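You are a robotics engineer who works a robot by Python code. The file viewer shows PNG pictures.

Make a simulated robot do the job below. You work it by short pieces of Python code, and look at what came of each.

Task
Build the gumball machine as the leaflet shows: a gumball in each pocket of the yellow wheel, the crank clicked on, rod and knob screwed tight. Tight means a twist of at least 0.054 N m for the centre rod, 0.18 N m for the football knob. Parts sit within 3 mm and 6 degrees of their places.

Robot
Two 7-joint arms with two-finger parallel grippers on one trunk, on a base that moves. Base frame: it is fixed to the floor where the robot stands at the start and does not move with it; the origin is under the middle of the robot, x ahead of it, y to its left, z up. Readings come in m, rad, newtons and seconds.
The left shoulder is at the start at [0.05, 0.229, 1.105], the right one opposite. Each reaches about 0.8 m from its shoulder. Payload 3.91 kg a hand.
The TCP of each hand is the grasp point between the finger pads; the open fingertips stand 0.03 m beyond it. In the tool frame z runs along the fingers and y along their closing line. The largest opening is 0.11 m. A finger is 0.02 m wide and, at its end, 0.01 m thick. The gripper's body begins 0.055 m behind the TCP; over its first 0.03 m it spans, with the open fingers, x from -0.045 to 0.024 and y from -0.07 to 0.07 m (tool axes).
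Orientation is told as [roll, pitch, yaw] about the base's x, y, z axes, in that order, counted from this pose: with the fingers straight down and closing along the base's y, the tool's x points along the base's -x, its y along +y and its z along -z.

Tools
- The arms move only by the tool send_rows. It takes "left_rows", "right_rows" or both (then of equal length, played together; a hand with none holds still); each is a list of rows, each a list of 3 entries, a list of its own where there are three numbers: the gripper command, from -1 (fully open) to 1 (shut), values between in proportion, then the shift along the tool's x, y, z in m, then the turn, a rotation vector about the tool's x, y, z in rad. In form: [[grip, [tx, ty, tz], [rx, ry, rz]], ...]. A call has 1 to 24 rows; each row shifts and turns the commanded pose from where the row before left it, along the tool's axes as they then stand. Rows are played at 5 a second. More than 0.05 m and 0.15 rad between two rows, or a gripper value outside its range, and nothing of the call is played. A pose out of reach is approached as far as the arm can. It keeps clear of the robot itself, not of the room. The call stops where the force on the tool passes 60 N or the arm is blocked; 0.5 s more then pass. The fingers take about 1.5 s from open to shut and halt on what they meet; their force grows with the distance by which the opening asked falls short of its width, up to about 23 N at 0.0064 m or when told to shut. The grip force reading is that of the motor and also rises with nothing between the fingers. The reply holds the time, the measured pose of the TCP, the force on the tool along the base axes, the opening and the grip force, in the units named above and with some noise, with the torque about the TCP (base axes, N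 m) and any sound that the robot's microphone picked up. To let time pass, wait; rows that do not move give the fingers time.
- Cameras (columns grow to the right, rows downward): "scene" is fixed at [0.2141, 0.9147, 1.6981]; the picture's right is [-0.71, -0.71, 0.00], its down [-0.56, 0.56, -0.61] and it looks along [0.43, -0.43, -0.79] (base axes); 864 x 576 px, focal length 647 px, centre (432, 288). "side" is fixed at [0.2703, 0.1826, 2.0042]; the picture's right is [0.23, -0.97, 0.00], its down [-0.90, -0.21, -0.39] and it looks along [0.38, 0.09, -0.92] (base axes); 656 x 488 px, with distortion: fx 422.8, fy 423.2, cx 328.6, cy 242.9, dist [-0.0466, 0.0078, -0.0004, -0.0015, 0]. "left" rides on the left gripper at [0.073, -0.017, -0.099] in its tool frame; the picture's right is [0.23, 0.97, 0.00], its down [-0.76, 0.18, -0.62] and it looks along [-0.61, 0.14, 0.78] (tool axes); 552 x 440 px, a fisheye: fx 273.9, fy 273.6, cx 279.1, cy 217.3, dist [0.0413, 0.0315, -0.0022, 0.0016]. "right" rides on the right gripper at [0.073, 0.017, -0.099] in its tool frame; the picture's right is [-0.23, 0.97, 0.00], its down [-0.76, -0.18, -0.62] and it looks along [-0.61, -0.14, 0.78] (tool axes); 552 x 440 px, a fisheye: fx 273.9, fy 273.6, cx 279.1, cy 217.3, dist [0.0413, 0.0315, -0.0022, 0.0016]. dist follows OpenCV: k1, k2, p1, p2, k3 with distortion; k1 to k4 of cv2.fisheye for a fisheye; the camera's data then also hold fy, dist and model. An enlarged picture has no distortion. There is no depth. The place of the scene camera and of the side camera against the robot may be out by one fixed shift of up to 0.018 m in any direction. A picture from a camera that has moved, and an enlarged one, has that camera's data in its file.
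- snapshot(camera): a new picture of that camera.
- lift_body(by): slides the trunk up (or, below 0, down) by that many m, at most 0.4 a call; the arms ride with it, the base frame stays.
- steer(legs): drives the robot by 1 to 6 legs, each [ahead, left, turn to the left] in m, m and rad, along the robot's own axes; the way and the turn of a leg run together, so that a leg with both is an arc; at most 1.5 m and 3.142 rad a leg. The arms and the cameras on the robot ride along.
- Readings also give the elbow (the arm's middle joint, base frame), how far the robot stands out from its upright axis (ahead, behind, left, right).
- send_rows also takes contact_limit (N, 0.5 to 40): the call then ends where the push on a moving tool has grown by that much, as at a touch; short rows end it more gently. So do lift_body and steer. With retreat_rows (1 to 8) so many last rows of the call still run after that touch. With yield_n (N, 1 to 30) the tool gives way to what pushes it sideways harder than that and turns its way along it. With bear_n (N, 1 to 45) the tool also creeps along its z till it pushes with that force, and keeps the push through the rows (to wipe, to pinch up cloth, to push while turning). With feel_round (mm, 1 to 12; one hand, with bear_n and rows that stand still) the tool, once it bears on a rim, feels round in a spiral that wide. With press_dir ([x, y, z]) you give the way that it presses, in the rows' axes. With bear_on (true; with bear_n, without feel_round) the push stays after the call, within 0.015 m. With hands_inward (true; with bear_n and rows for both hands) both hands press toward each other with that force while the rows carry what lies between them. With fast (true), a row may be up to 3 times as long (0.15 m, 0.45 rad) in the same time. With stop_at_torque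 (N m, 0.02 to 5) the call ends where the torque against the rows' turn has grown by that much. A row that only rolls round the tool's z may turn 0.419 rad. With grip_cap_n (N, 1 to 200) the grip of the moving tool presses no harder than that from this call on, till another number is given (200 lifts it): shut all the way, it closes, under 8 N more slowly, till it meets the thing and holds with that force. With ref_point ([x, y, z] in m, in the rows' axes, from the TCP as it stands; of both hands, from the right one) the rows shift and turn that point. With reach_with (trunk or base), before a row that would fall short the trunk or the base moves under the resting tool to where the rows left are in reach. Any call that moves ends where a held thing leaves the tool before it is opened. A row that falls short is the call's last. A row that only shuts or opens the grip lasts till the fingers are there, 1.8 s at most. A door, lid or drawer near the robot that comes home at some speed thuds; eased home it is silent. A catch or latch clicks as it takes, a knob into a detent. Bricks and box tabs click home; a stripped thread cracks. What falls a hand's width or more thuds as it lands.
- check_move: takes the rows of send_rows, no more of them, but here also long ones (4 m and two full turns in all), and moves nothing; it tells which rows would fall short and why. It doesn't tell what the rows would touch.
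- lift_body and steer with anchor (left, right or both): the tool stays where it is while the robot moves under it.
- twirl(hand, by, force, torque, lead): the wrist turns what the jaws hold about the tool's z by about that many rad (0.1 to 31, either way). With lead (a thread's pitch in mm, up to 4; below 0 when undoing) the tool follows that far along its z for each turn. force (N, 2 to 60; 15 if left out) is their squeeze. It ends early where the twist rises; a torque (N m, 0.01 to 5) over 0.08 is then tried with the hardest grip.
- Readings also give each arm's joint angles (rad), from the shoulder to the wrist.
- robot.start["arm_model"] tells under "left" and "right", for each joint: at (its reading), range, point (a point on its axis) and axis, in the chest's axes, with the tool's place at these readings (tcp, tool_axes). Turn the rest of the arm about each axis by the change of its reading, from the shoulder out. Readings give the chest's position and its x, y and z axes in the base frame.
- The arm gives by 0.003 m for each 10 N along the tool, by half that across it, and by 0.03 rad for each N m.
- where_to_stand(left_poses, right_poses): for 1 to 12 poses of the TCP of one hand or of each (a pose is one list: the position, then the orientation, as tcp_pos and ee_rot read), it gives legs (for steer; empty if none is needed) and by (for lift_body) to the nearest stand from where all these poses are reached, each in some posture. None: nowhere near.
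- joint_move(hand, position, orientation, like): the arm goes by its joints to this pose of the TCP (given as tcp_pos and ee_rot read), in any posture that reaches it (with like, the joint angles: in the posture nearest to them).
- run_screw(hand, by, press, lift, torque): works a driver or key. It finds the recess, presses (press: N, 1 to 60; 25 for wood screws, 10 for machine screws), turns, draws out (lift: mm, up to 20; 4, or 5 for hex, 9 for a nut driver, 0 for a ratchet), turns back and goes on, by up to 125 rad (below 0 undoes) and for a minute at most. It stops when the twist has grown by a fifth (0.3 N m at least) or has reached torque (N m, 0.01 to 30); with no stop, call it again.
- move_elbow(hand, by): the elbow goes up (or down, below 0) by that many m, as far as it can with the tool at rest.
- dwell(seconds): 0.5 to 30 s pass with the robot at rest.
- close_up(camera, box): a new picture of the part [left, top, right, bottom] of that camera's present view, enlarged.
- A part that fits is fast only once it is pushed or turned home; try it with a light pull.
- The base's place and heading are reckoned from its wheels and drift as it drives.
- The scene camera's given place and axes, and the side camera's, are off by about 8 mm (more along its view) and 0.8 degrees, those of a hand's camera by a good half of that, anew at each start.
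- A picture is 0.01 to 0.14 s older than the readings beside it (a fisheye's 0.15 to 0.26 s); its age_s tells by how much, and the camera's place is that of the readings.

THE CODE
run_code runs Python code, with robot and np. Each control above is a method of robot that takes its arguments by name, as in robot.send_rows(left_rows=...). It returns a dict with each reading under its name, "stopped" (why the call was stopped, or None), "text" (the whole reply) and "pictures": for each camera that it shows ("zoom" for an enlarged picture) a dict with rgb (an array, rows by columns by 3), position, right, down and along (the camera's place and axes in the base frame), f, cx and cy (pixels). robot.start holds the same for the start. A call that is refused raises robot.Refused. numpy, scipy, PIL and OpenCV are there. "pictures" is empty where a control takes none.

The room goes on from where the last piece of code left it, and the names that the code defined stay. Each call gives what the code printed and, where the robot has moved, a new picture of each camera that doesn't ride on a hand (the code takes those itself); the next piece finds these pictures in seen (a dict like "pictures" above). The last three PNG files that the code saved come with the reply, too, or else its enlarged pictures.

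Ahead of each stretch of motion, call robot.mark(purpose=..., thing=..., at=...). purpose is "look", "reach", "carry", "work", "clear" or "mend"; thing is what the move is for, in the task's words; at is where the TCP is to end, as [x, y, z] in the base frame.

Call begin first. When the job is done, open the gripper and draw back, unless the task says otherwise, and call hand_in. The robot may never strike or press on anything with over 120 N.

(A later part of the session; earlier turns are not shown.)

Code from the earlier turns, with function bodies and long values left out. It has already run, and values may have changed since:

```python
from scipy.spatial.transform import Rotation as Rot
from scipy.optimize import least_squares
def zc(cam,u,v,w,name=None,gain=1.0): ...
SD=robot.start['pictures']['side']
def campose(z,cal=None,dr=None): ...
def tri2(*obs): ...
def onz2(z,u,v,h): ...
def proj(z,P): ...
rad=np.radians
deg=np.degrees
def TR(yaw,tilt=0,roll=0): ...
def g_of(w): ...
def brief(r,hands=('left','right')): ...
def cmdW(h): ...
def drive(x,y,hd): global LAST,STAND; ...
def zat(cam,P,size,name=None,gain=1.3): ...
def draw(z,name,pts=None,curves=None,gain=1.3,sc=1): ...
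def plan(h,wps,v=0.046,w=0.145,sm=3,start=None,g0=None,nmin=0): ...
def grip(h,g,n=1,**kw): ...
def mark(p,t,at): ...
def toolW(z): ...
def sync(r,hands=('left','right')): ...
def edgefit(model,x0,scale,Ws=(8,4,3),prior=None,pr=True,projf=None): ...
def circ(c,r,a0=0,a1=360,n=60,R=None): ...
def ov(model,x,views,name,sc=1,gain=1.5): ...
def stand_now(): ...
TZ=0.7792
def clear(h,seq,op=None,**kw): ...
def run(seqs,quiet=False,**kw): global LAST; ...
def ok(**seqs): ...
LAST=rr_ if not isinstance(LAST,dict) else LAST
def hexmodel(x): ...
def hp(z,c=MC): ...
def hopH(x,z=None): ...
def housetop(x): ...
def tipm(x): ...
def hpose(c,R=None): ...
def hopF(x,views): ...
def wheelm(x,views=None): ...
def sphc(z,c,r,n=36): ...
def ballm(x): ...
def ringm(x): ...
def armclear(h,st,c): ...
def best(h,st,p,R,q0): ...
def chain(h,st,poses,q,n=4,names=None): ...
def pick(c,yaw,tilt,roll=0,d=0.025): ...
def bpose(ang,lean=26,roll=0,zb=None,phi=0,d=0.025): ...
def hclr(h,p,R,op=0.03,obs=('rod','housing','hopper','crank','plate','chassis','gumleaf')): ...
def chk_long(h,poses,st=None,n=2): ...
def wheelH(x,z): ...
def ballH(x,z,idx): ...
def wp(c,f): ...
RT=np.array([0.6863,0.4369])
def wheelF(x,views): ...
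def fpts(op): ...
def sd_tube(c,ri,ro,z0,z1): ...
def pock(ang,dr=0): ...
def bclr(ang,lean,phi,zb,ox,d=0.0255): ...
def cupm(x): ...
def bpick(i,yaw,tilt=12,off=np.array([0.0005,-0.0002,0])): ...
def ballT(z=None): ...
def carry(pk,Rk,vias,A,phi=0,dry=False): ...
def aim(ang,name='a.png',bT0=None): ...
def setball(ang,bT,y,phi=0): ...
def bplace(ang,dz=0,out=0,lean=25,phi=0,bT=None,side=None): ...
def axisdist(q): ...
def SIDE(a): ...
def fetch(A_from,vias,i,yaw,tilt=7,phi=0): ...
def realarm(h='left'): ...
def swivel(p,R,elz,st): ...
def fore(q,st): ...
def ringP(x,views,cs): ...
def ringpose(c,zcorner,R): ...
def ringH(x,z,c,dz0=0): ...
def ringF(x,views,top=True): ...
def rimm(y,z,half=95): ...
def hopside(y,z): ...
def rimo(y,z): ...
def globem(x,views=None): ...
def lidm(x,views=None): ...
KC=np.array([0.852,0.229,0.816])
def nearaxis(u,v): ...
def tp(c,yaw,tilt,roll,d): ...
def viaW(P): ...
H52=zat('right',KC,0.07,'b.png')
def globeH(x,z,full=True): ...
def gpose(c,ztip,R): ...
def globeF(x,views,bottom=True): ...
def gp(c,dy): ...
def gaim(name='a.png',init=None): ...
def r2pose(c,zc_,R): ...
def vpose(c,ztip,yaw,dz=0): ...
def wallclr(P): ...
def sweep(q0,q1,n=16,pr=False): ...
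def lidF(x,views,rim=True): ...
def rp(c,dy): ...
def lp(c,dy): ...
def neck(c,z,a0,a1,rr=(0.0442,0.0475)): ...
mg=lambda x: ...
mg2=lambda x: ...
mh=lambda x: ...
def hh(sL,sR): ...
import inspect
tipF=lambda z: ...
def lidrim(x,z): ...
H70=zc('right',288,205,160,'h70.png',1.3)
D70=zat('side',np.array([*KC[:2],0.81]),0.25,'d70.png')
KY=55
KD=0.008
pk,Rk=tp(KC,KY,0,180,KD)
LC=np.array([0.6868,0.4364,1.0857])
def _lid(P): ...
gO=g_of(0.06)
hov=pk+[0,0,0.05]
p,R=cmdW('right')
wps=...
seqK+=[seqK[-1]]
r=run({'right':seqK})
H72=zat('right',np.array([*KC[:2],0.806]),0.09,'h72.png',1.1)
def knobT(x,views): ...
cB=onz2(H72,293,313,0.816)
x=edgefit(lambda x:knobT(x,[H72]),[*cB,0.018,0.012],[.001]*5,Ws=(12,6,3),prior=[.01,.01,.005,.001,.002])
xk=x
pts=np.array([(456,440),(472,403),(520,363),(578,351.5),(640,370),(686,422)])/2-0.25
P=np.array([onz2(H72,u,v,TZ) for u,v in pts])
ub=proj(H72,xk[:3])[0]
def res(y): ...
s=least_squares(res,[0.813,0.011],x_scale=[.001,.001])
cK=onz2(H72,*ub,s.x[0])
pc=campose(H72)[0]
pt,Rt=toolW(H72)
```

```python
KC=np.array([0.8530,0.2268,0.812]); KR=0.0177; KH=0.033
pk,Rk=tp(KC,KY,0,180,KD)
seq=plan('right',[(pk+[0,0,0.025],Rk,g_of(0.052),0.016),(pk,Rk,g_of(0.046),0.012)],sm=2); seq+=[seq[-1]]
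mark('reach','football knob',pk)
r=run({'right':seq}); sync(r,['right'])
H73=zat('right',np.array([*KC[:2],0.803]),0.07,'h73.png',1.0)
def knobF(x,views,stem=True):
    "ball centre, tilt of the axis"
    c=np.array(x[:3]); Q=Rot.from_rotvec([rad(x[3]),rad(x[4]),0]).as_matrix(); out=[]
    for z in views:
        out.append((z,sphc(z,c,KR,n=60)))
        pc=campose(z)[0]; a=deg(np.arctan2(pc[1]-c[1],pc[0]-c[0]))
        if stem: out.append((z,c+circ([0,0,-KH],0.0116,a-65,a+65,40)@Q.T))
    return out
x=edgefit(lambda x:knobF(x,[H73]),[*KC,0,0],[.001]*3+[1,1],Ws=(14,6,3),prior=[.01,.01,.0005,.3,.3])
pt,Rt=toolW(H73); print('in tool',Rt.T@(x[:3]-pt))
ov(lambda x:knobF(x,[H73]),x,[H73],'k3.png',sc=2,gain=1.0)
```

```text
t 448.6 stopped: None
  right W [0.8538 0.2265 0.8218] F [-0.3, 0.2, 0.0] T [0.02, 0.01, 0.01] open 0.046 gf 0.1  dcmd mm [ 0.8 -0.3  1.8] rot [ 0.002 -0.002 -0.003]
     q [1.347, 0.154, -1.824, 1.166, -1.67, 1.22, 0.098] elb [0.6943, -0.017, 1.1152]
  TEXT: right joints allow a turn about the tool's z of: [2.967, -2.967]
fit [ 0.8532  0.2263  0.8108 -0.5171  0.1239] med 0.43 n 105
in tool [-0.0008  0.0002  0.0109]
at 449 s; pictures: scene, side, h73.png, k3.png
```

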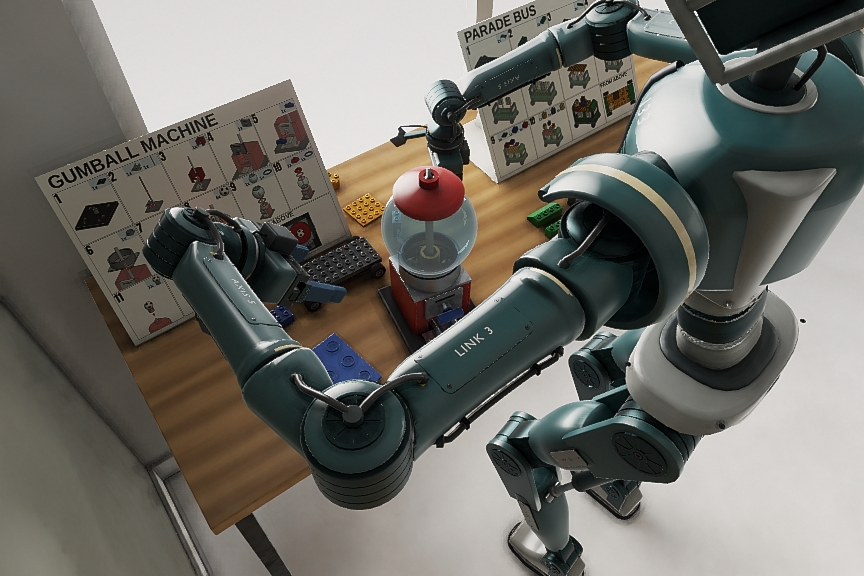

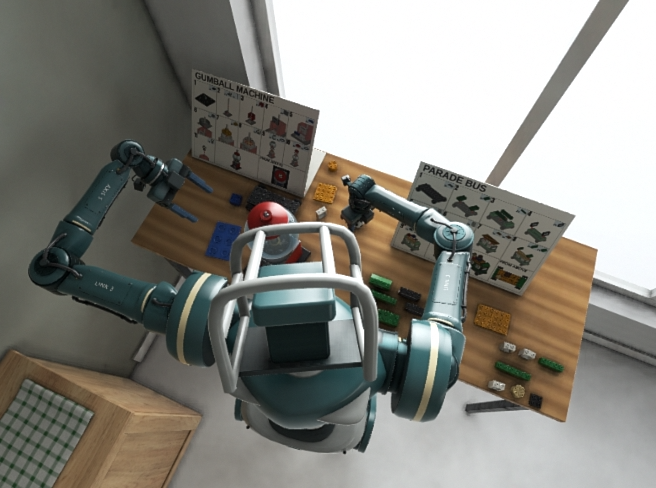

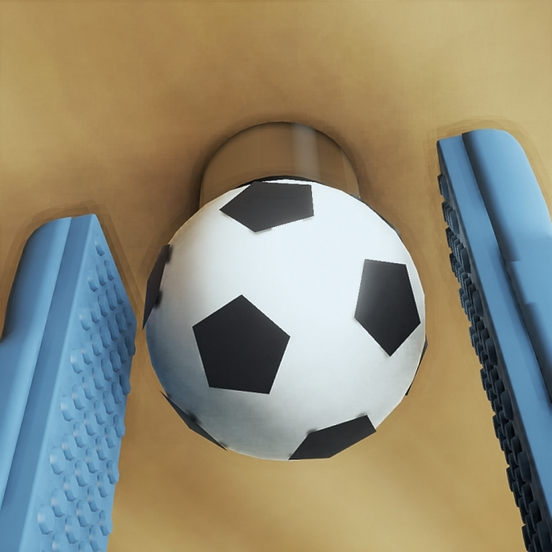

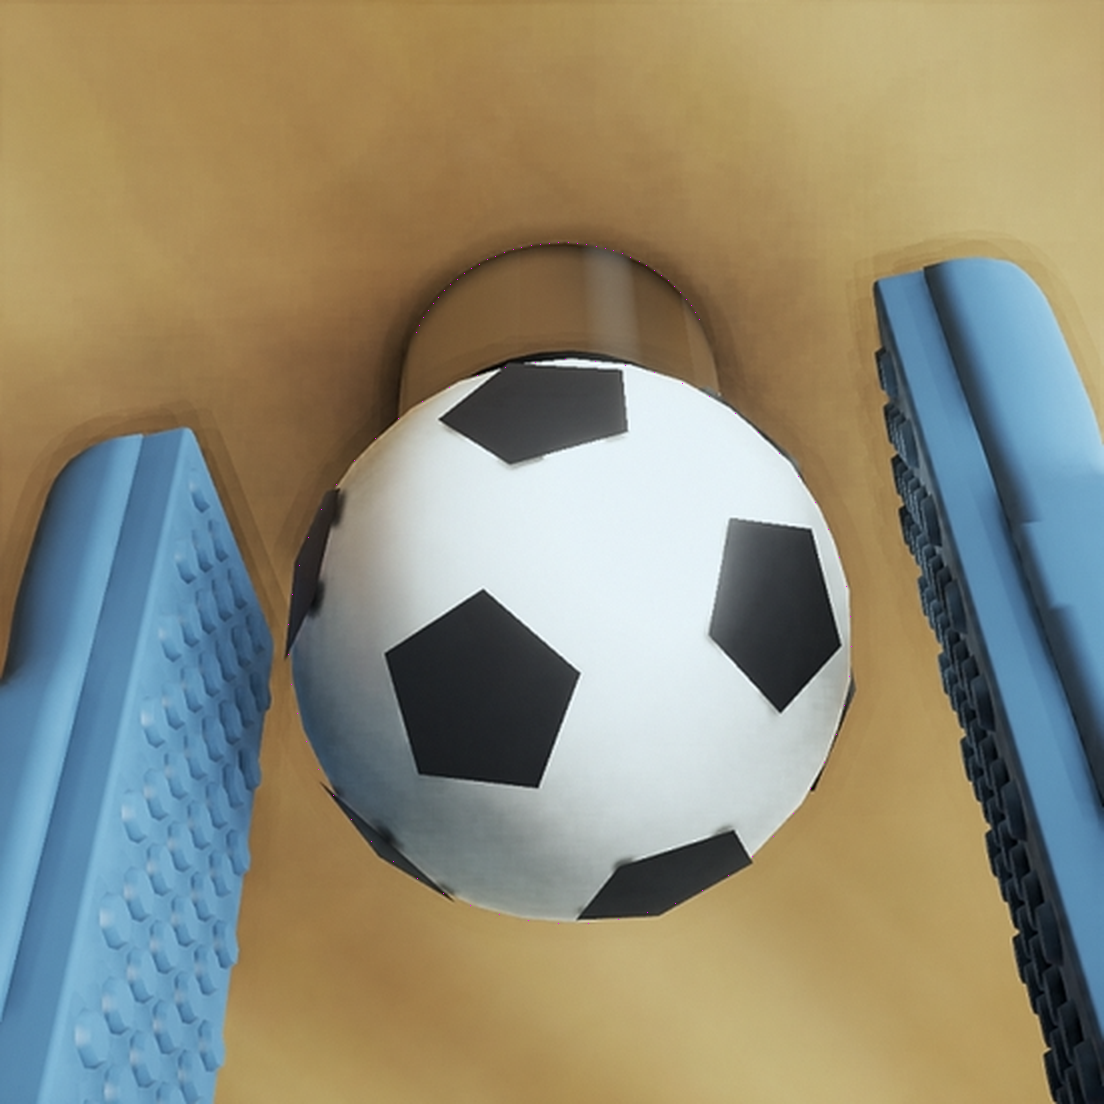

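```python
r=grip('right',1)
H74=zat('right',np.array([*KC[:2],0.803]),0.07,'h74.png',1.0)
x=edgefit(lambda x:knobF(x,[H74]),[0.8532,0.2263,0.8112,0,0],[.001]*3+[1,1],Ws=(10,6,3),prior=[.01,.01,.0005,3,3])
pt,Rt=toolW(H74); print('in tool',Rt.T@(x[:3]-pt), LAST['right_opening'])
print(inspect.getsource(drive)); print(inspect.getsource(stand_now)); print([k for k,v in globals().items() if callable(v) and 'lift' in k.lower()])
```

```text
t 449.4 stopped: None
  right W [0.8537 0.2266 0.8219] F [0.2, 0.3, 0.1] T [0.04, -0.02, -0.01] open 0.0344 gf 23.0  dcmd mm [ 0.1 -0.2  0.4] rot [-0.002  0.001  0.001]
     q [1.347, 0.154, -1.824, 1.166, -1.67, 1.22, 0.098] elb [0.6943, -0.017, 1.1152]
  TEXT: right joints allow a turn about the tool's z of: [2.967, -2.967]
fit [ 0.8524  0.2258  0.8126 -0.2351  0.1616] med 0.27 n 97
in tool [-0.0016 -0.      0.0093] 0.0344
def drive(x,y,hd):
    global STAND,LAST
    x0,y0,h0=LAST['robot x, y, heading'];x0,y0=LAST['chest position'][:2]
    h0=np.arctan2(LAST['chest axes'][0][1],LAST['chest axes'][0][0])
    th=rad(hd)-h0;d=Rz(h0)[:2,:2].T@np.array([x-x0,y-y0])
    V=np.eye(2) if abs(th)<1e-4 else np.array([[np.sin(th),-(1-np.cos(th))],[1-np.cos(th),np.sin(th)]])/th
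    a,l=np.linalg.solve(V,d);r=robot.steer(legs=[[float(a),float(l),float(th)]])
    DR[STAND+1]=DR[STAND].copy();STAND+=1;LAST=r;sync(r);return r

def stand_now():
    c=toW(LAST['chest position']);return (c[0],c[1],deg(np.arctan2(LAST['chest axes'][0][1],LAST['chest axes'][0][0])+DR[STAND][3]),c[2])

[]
at 449 s; pictures: scene, side, h74.png
```

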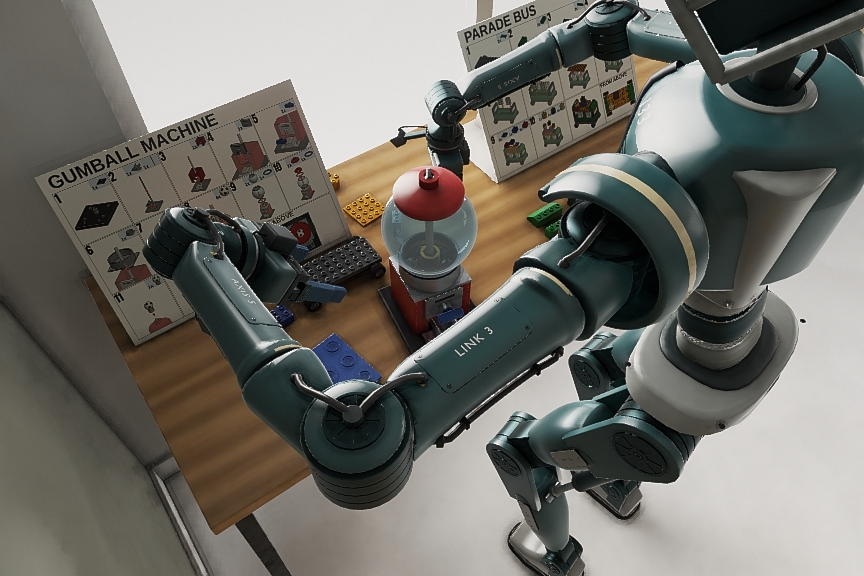

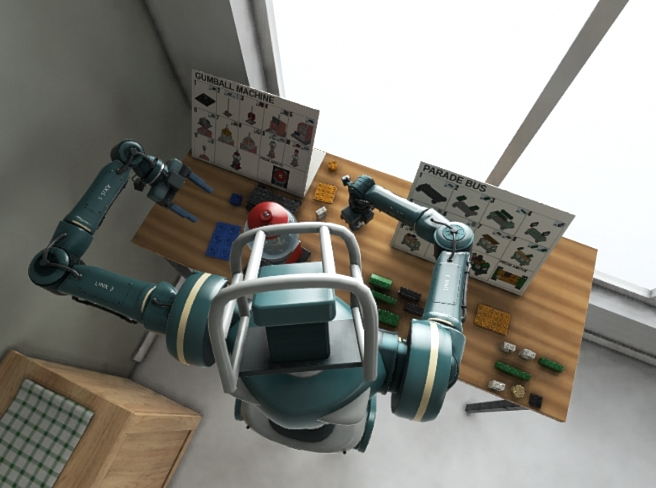

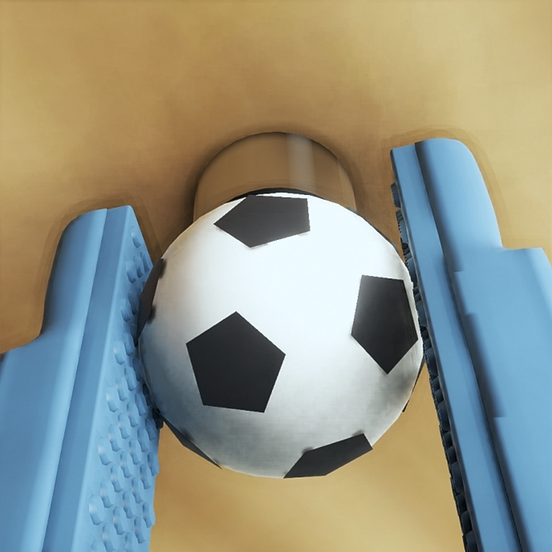

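```python
mark('carry','football knob',np.array([*RT,1.14]))
r=robot.lift_body(by=0.07); LAST=r; sync(r); brief(r,['left','right'])
H75=zat('right',cmdW('right')[0]+[0,0,-0.018],0.07,'h75.png',1.0)
pt,Rt=toolW(H75)
x=edgefit(lambda x:knobF(x,[H75]),[*(pt+Rt@[-0.0016,0,0.0093]),0,0],[.001]*3+[1,1],Ws=(10,6,3),prior=[.01,.01,.003,3,3])
kT=Rt.T@(x[:3]-pt); kA=Rt.T@Rot.from_rotvec([rad(x[3]),rad(x[4]),0]).apply([0,0,-1]); print(kT,kA)
ov(lambda x:knobF(x,[H75]),x,[H75],'k4.png',sc=2,gain=1.0)
L75=zat('left',np.array([0.6863,0.4369,1.09]),0.125,'l75.png')
```

```text
t 450.5 stopped: the arm was blocked (the scanner: something stands in the trunk's way); the commanded pose is now the measured one
  left W [0.7061 0.6412 1.0491] F [-0.7, 0.2, 0.9] T [0.01, -0.02, 0.0] open 0.08 gf 0.0  dcmd mm [ 0.2  0.1 -0.3] rot [-0.001 -0.    -0.   ]
     q [1.52, 1.567, -1.534, 1.702, -0.838, 1.541, 1.578] elb [0.4198, 0.779, 1.1977]
  right W [0.8521 0.2266 0.8284] F [-0.7, 0.6, -0.3] T [0.0, -0.01, 0.03] open 0.0344 gf 22.8  dcmd mm [-0.9 -0.3  0.7] rot [-0.001  0.001 -0.   ]
     q [1.358, 0.152, -1.843, 1.169, -1.655, 1.21, 0.101] elb [0.6931, -0.0179, 1.1232]
  TEXT: stops so far: 1 | stopped: the arm was blocked (the scanner: something stands in the trunk's way); the commanded pose is now the measured one
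fit [ 0.8536  0.2266  0.8188 -0.2256  0.2208] med 0.36 n 105
[-0.0008  0.      0.0079] [-0.0092 -0.0019  1.    ]
at 450 s; pictures: scene, side, h75.png, k4.png, l75.png
```

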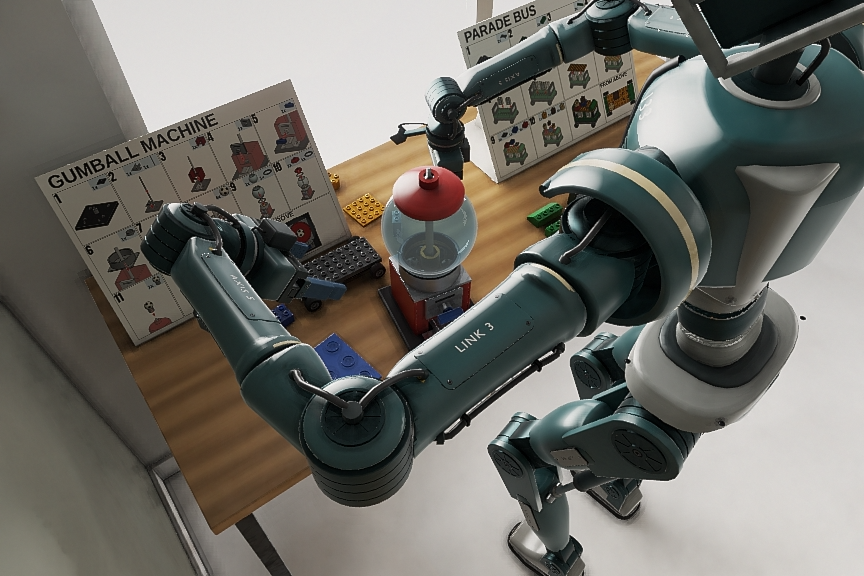

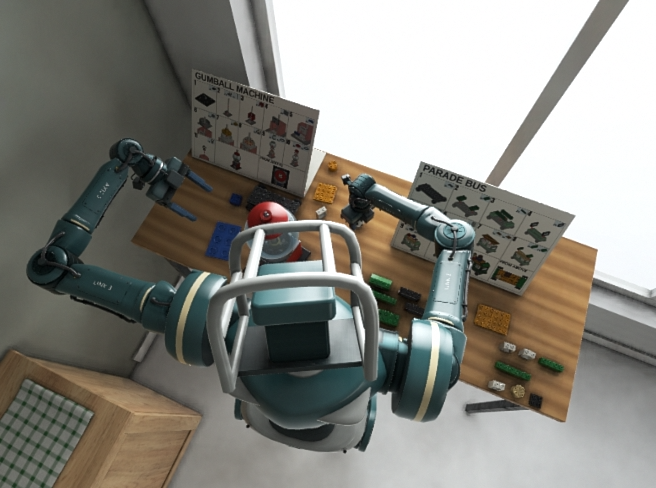

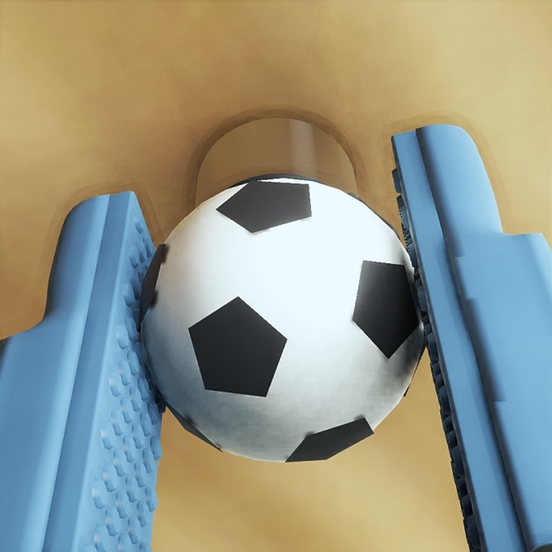

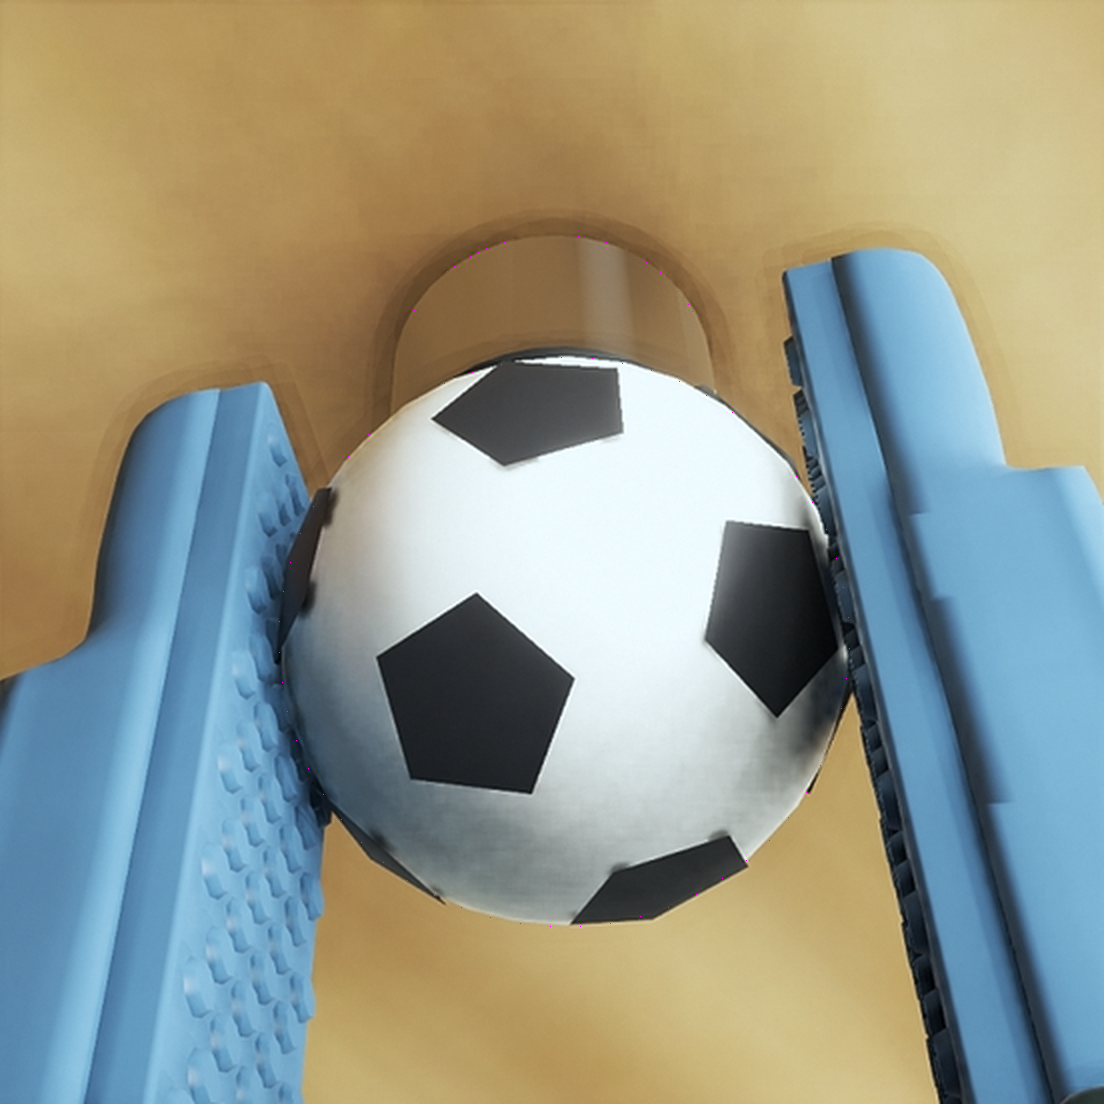

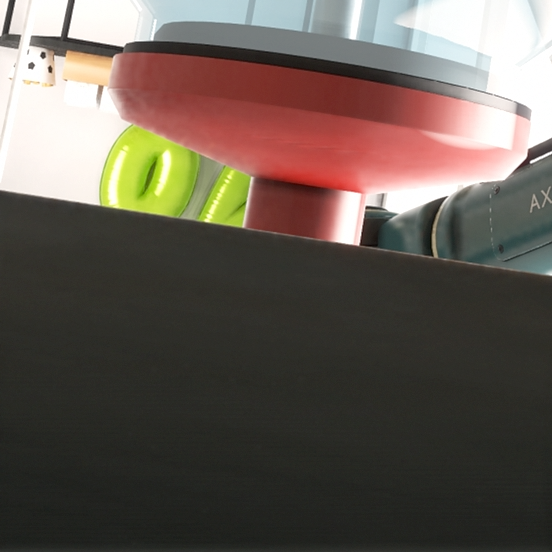

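```python
print(LAST['chest position'], LAST.get('trunk travel left (down, up)'))
def kp(cb,yaw):
    "tool pose that puts the middle of the stem's foot at cb"
    R=TR(yaw,0,180); return np.array(cb)-R@(kT+kA*KH),R
PY=100
p,R=cmdW('right')
wps=[(p+[-0.003,0,0.06],R,None,0.025),(np.array([0.815,0.26,1.05]),TR(70,0,180),None,0.036),(np.array([0.745,0.35,1.168]),TR(88,0,180),None,0.036),(*kp([*RT,1.124],PY),None,0.03),(*kp([*RT,1.107],PY),None,0.01)]
seq=plan('right',wps,w=0.1); seq+=[seq[-1]]
ex=np.vstack([circ([0,0,0.041],0.012,n=12),circ([0,0,0.008],0.018,n=12)])
clear('right',seq,extra=ex,skip=('knob',)); ok(right=seq[:24]); print(len(seq))
seqC=seq
```

```text
[0.3442, 0.2421, 1.1957] [-0.415, 0.088]
right 20 rows; near: {('finger', 'table'): (0.025, 0), ('held', 'table'): (0.014, 0), ('held', 'rod'): (0.009, 18), ('finger', 'rod'): (0.019, 19), ('held', 'lid'): (0.021, 18)} | ik err 0.0 q [ 2.1  -0.33 -1.65  1.19 -1.01  1.53 -0.25]
20 rows: every row is in reach
20
at 450 s; pictures: scene, side
```

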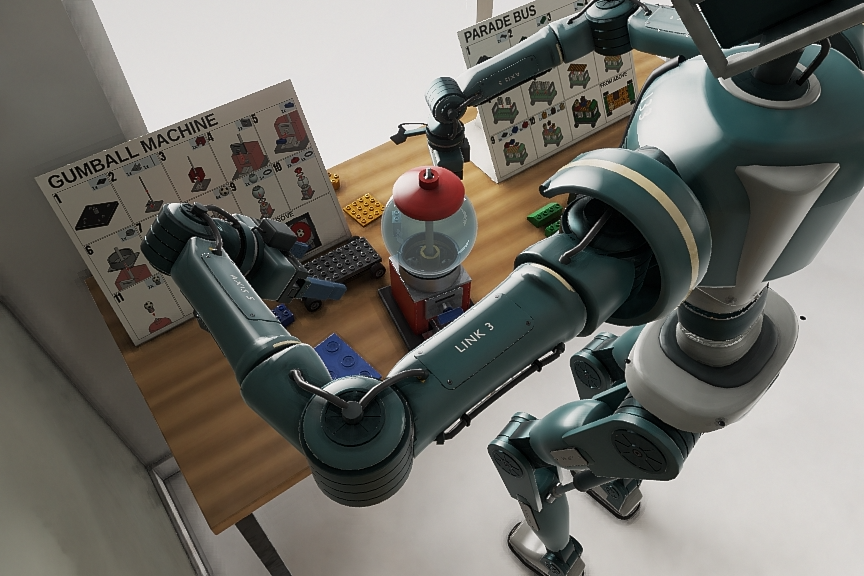

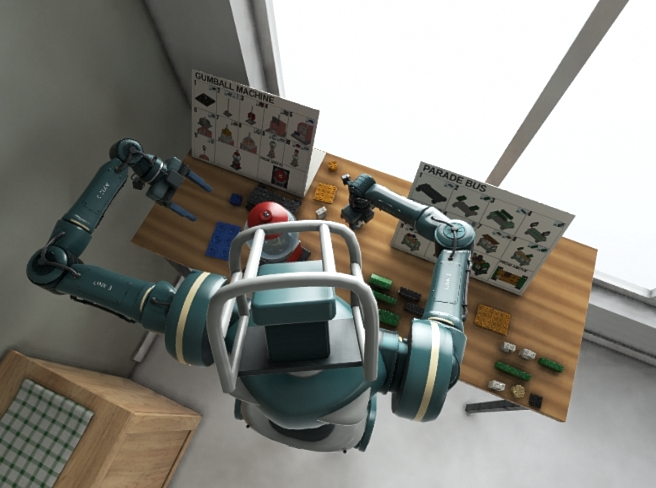

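```python
mark('carry','football knob',kp([*RT,1.095],PY)[0])
r=run({'right':seqC}); sync(r,['right'])
H76=zat('right',np.array([*RT,1.095]),0.13,'h76.png',1.1)
S76=zat('scene',np.array([*RT,1.105]),0.18,'s76.png')
D76=zat('side',np.array([*RT,1.105]),0.24,'d76.png')
```

```text
t 454.5 stopped: None
  right W [0.686  0.4393 1.1467] F [0.9, 0.7, -1.0] T [-0.01, 0.0, -0.04] open 0.0344 gf 23.4  dcmd mm [-0.2  1.2 -1.2] rot [0. 0. 0.]
     q [1.908, -0.339, -1.435, 1.189, -1.281, 1.703, -0.176] elb [0.6653, 0.1324, 1.2936]
  TEXT: right joints allow a turn about the tool's z of: [3.316, -2.793] | stops so far: 1
at 455 s; pictures: scene, side, h76.png, s76.png, d76.png
```

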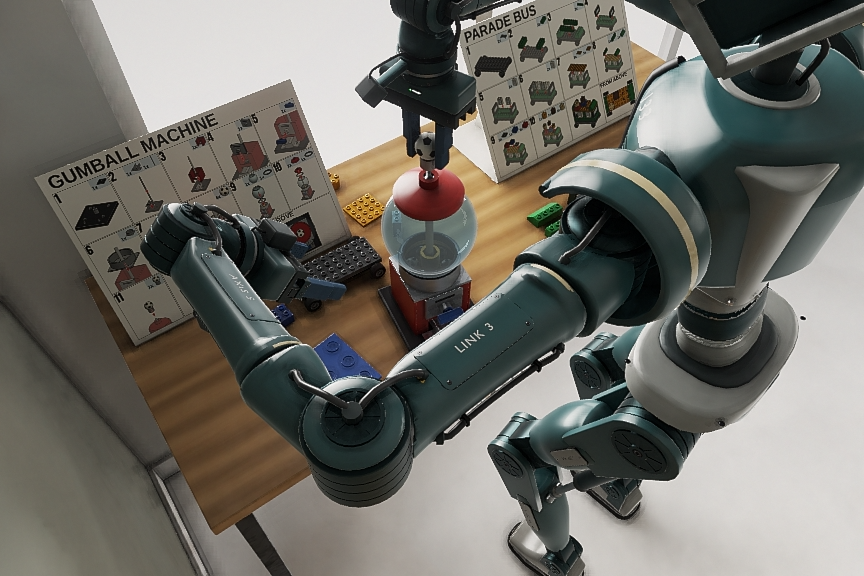

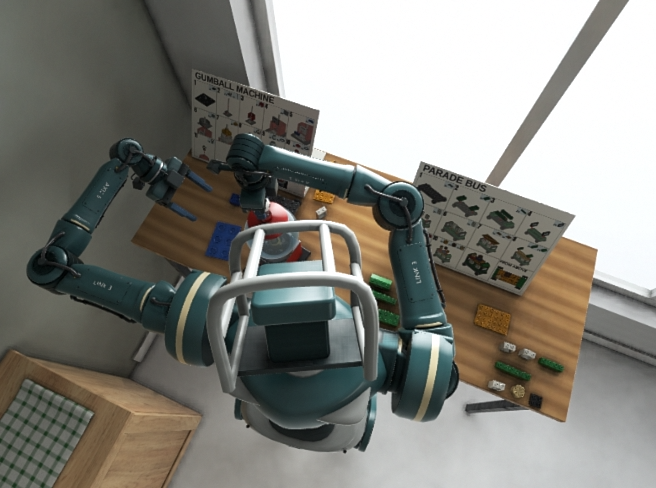

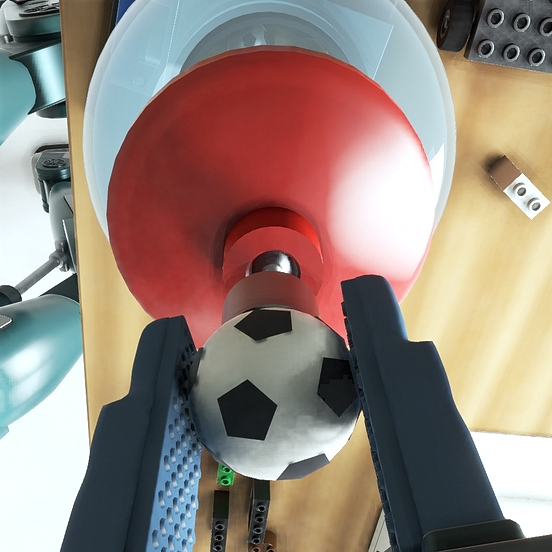

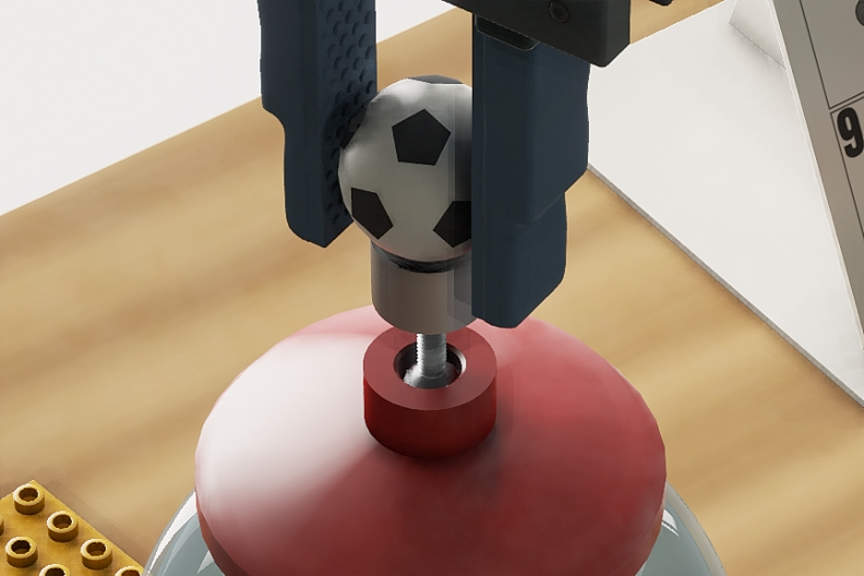

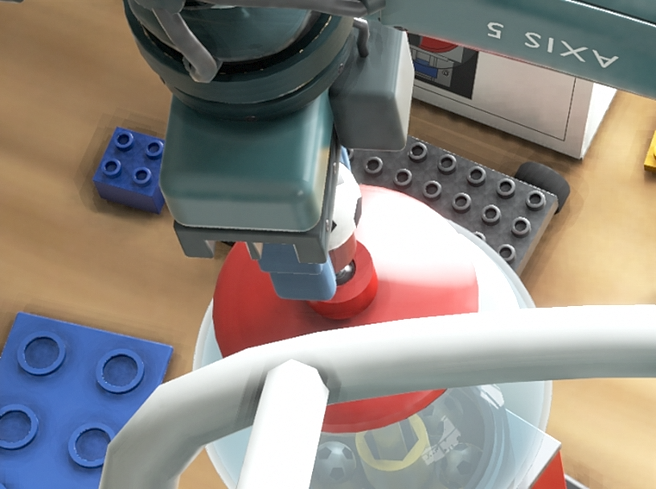

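```python
H77=zat('right',np.array([*RT,1.106]),0.075,'h77.png',1.2)
S77=zat('scene',np.array([*RT,1.108]),0.14,'s77.png')
p,R=cmdW('right'); cB=p+R@kT; print('ball (cmd)',cB,'foot',cB+R@kA*KH)
def lidV(x,views):
    C=np.array(x[:3]); out=[]
    for z in views:
        pc=campose(z)[0]; a=deg(np.arctan2(pc[1]-C[1],pc[0]-C[0]))
        out+=[(z,circ(C,0.014,a-85,a+85,50)),(z,circ(C,0.0075,a-70,a+70,30))]
        if z is H76: out+=[(z,circ(C+[0,0,-0.036],0.0505,a-45,a+45,50))]
    return out
xl=edgefit(lambda x:lidV(x,[H77]),LC,[.001]*3,Ws=(12,6,3),prior=[.01,.01,.0003])
xs=edgefit(lambda x:lidV(x,[S77]),LC,[.001]*3,Ws=(12,6,3),prior=[.01,.01,.0003])
xh=edgefit(lambda x:knobF(x,[H77]),[*cB,0,0],[.001]*3+[1,1],Ws=(10,6,3),prior=[.01,.01,.0003,3,3])
xks=edgefit(lambda x:knobF(x,[S77]),[*cB,0,0],[.001]*3+[1,1],Ws=(14,6,3),prior=[.01,.01,.0003,1,1])
tipC=[circ([*RT,1.0986],0.0025),circ([*RT,1.0846],0.003)]
draw(H77,'m1.png',None,[C for z,C in lidV(xl,[H77])+knobF(xh,[H77])],gain=1.2,sc=2)
draw(S77,'m2.png',None,[C for z,C in lidV(xs,[S77])+knobF(xks,[S77])]+tipC,gain=1.5,sc=2)
for xx in (xh,xks): print('foot',xx[:3]+Rot.from_rotvec([rad(xx[3]),rad(xx[4]),0]).apply([0,0,-KH]))
```

```text
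ball (cmd) [0.6856 0.4388 1.1398] foot [0.6856 0.4385 1.1068]
fit [0.6861 0.4386 1.0857] med 0.66 n 83
fit [0.686  0.4378 1.0857] med 0.23 n 83
fit [ 0.685   0.4396  1.14   -0.4688  0.1451] med 0.47 n 94
fit [ 0.6837  0.4402  1.1398 -0.6713  0.2015] med 0.44 n 87
foot [0.6849 0.4393 1.107 ]
foot [0.6836 0.4398 1.1068]
at 455 s; pictures: s77.png, m1.png, m2.png
```

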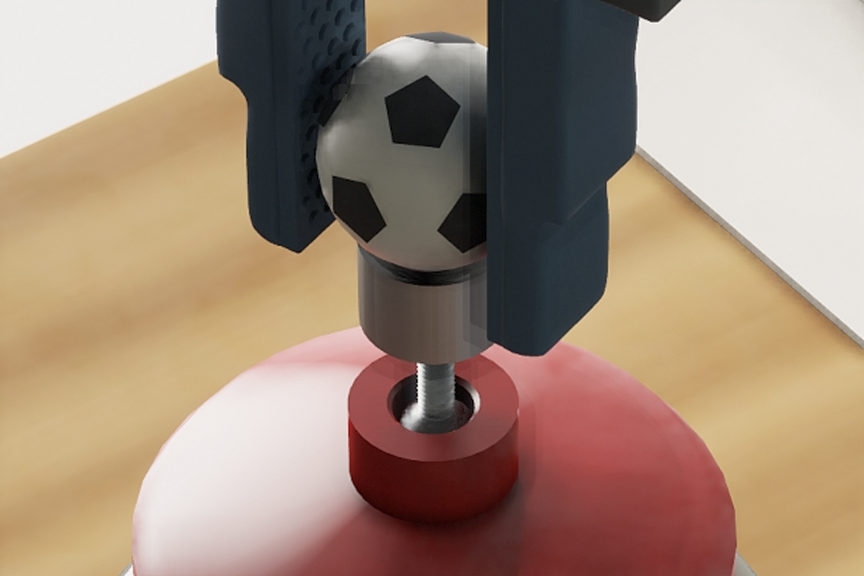

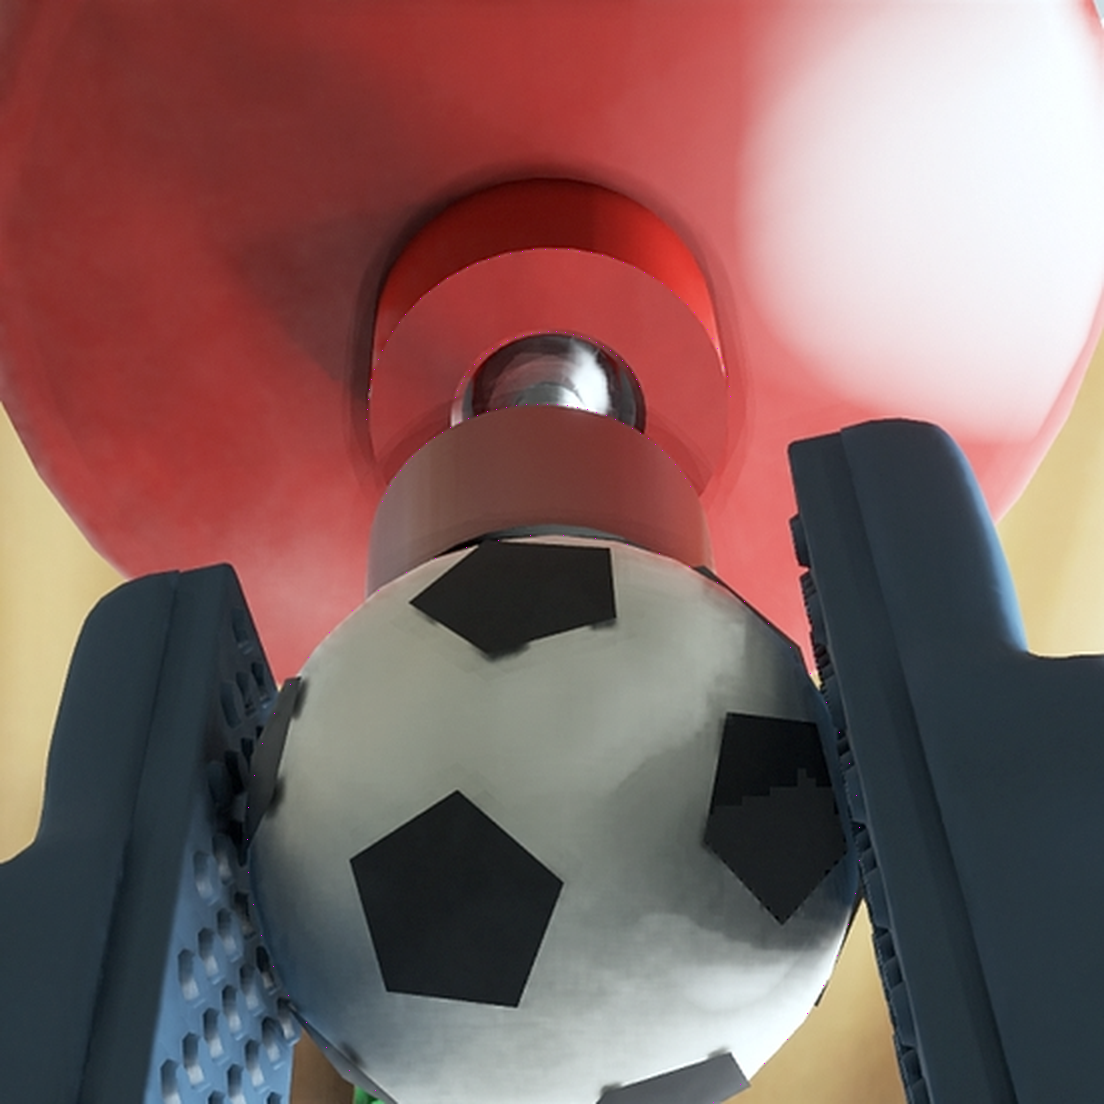

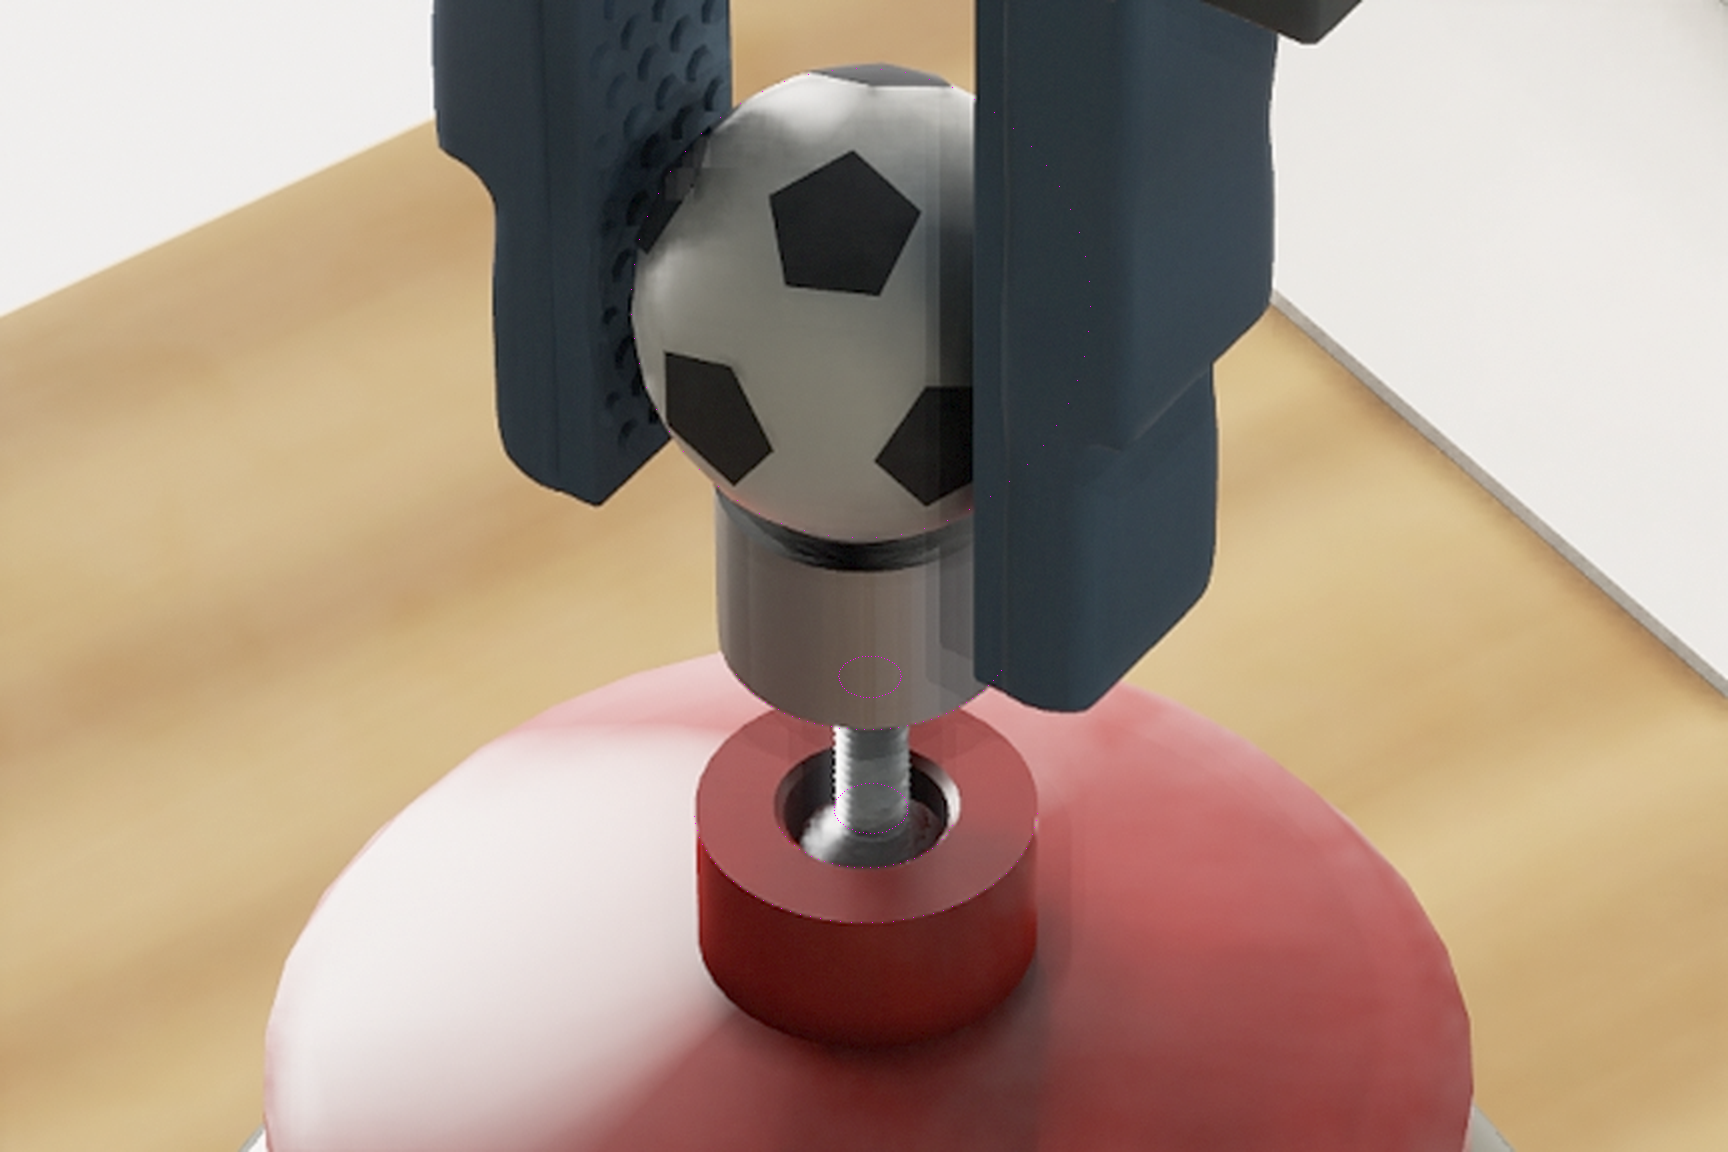

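```python
D77=zat('side',np.array([*RT,1.108]),0.22,'d77.png',1.0)
D78=zc('side',*proj(SD,np.array([*RT,1.105]))[0],48,'d78.png',1.0)
# tip in the lid, from H70
xl70=edgefit(lambda x:lidF([*x,0,0],[H70],rim=False),[0.6868,0.4361,1.088],[.001]*3,Ws=(12,6,3))
tp70=onz2(H70,252.3,265.2,xl70[2]+0.0129)
xt=edgefit(lambda x:[(H70,circ([x[0],x[1],xl70[2]+0.0129],x[2]))],[*tp70[:2],0.003],[.001]*3,Ws=(3,2))
print('tip - lid',xt[:2]-xl70[:2],tp70[:2]-xl70[:2])
draw(H70,'m3.png',None,[circ([xt[0],xt[1],xl70[2]+0.0129],xt[2])]+[C for z,C in lidF([*xl70,0,0],[H70],rim=False)],gain=1.2,sc=2)
def stemS(c,z,r=0.0116):
    return [circ(c,r)]
draw(D78,'m4.png',None,[circ([0.686,0.4378,1.0857],0.014),circ([0.686,0.4378,1.0857],0.0075),circ([0.6854,0.4376,1.1045],0.0116),sphc(D78,[0.6854,0.4376,1.1375],KR)],gain=1.0,sc=2)
```

```text
fit [0.6873 0.436  1.0863] med 0.25 n 119
fit [0.6875 0.4352 0.003 ] med 0.14 n 57
tip - lid [ 0.0002 -0.0007] [-0.0001 -0.0008]
at 455 s; pictures: d78.png, m3.png, m4.png
```

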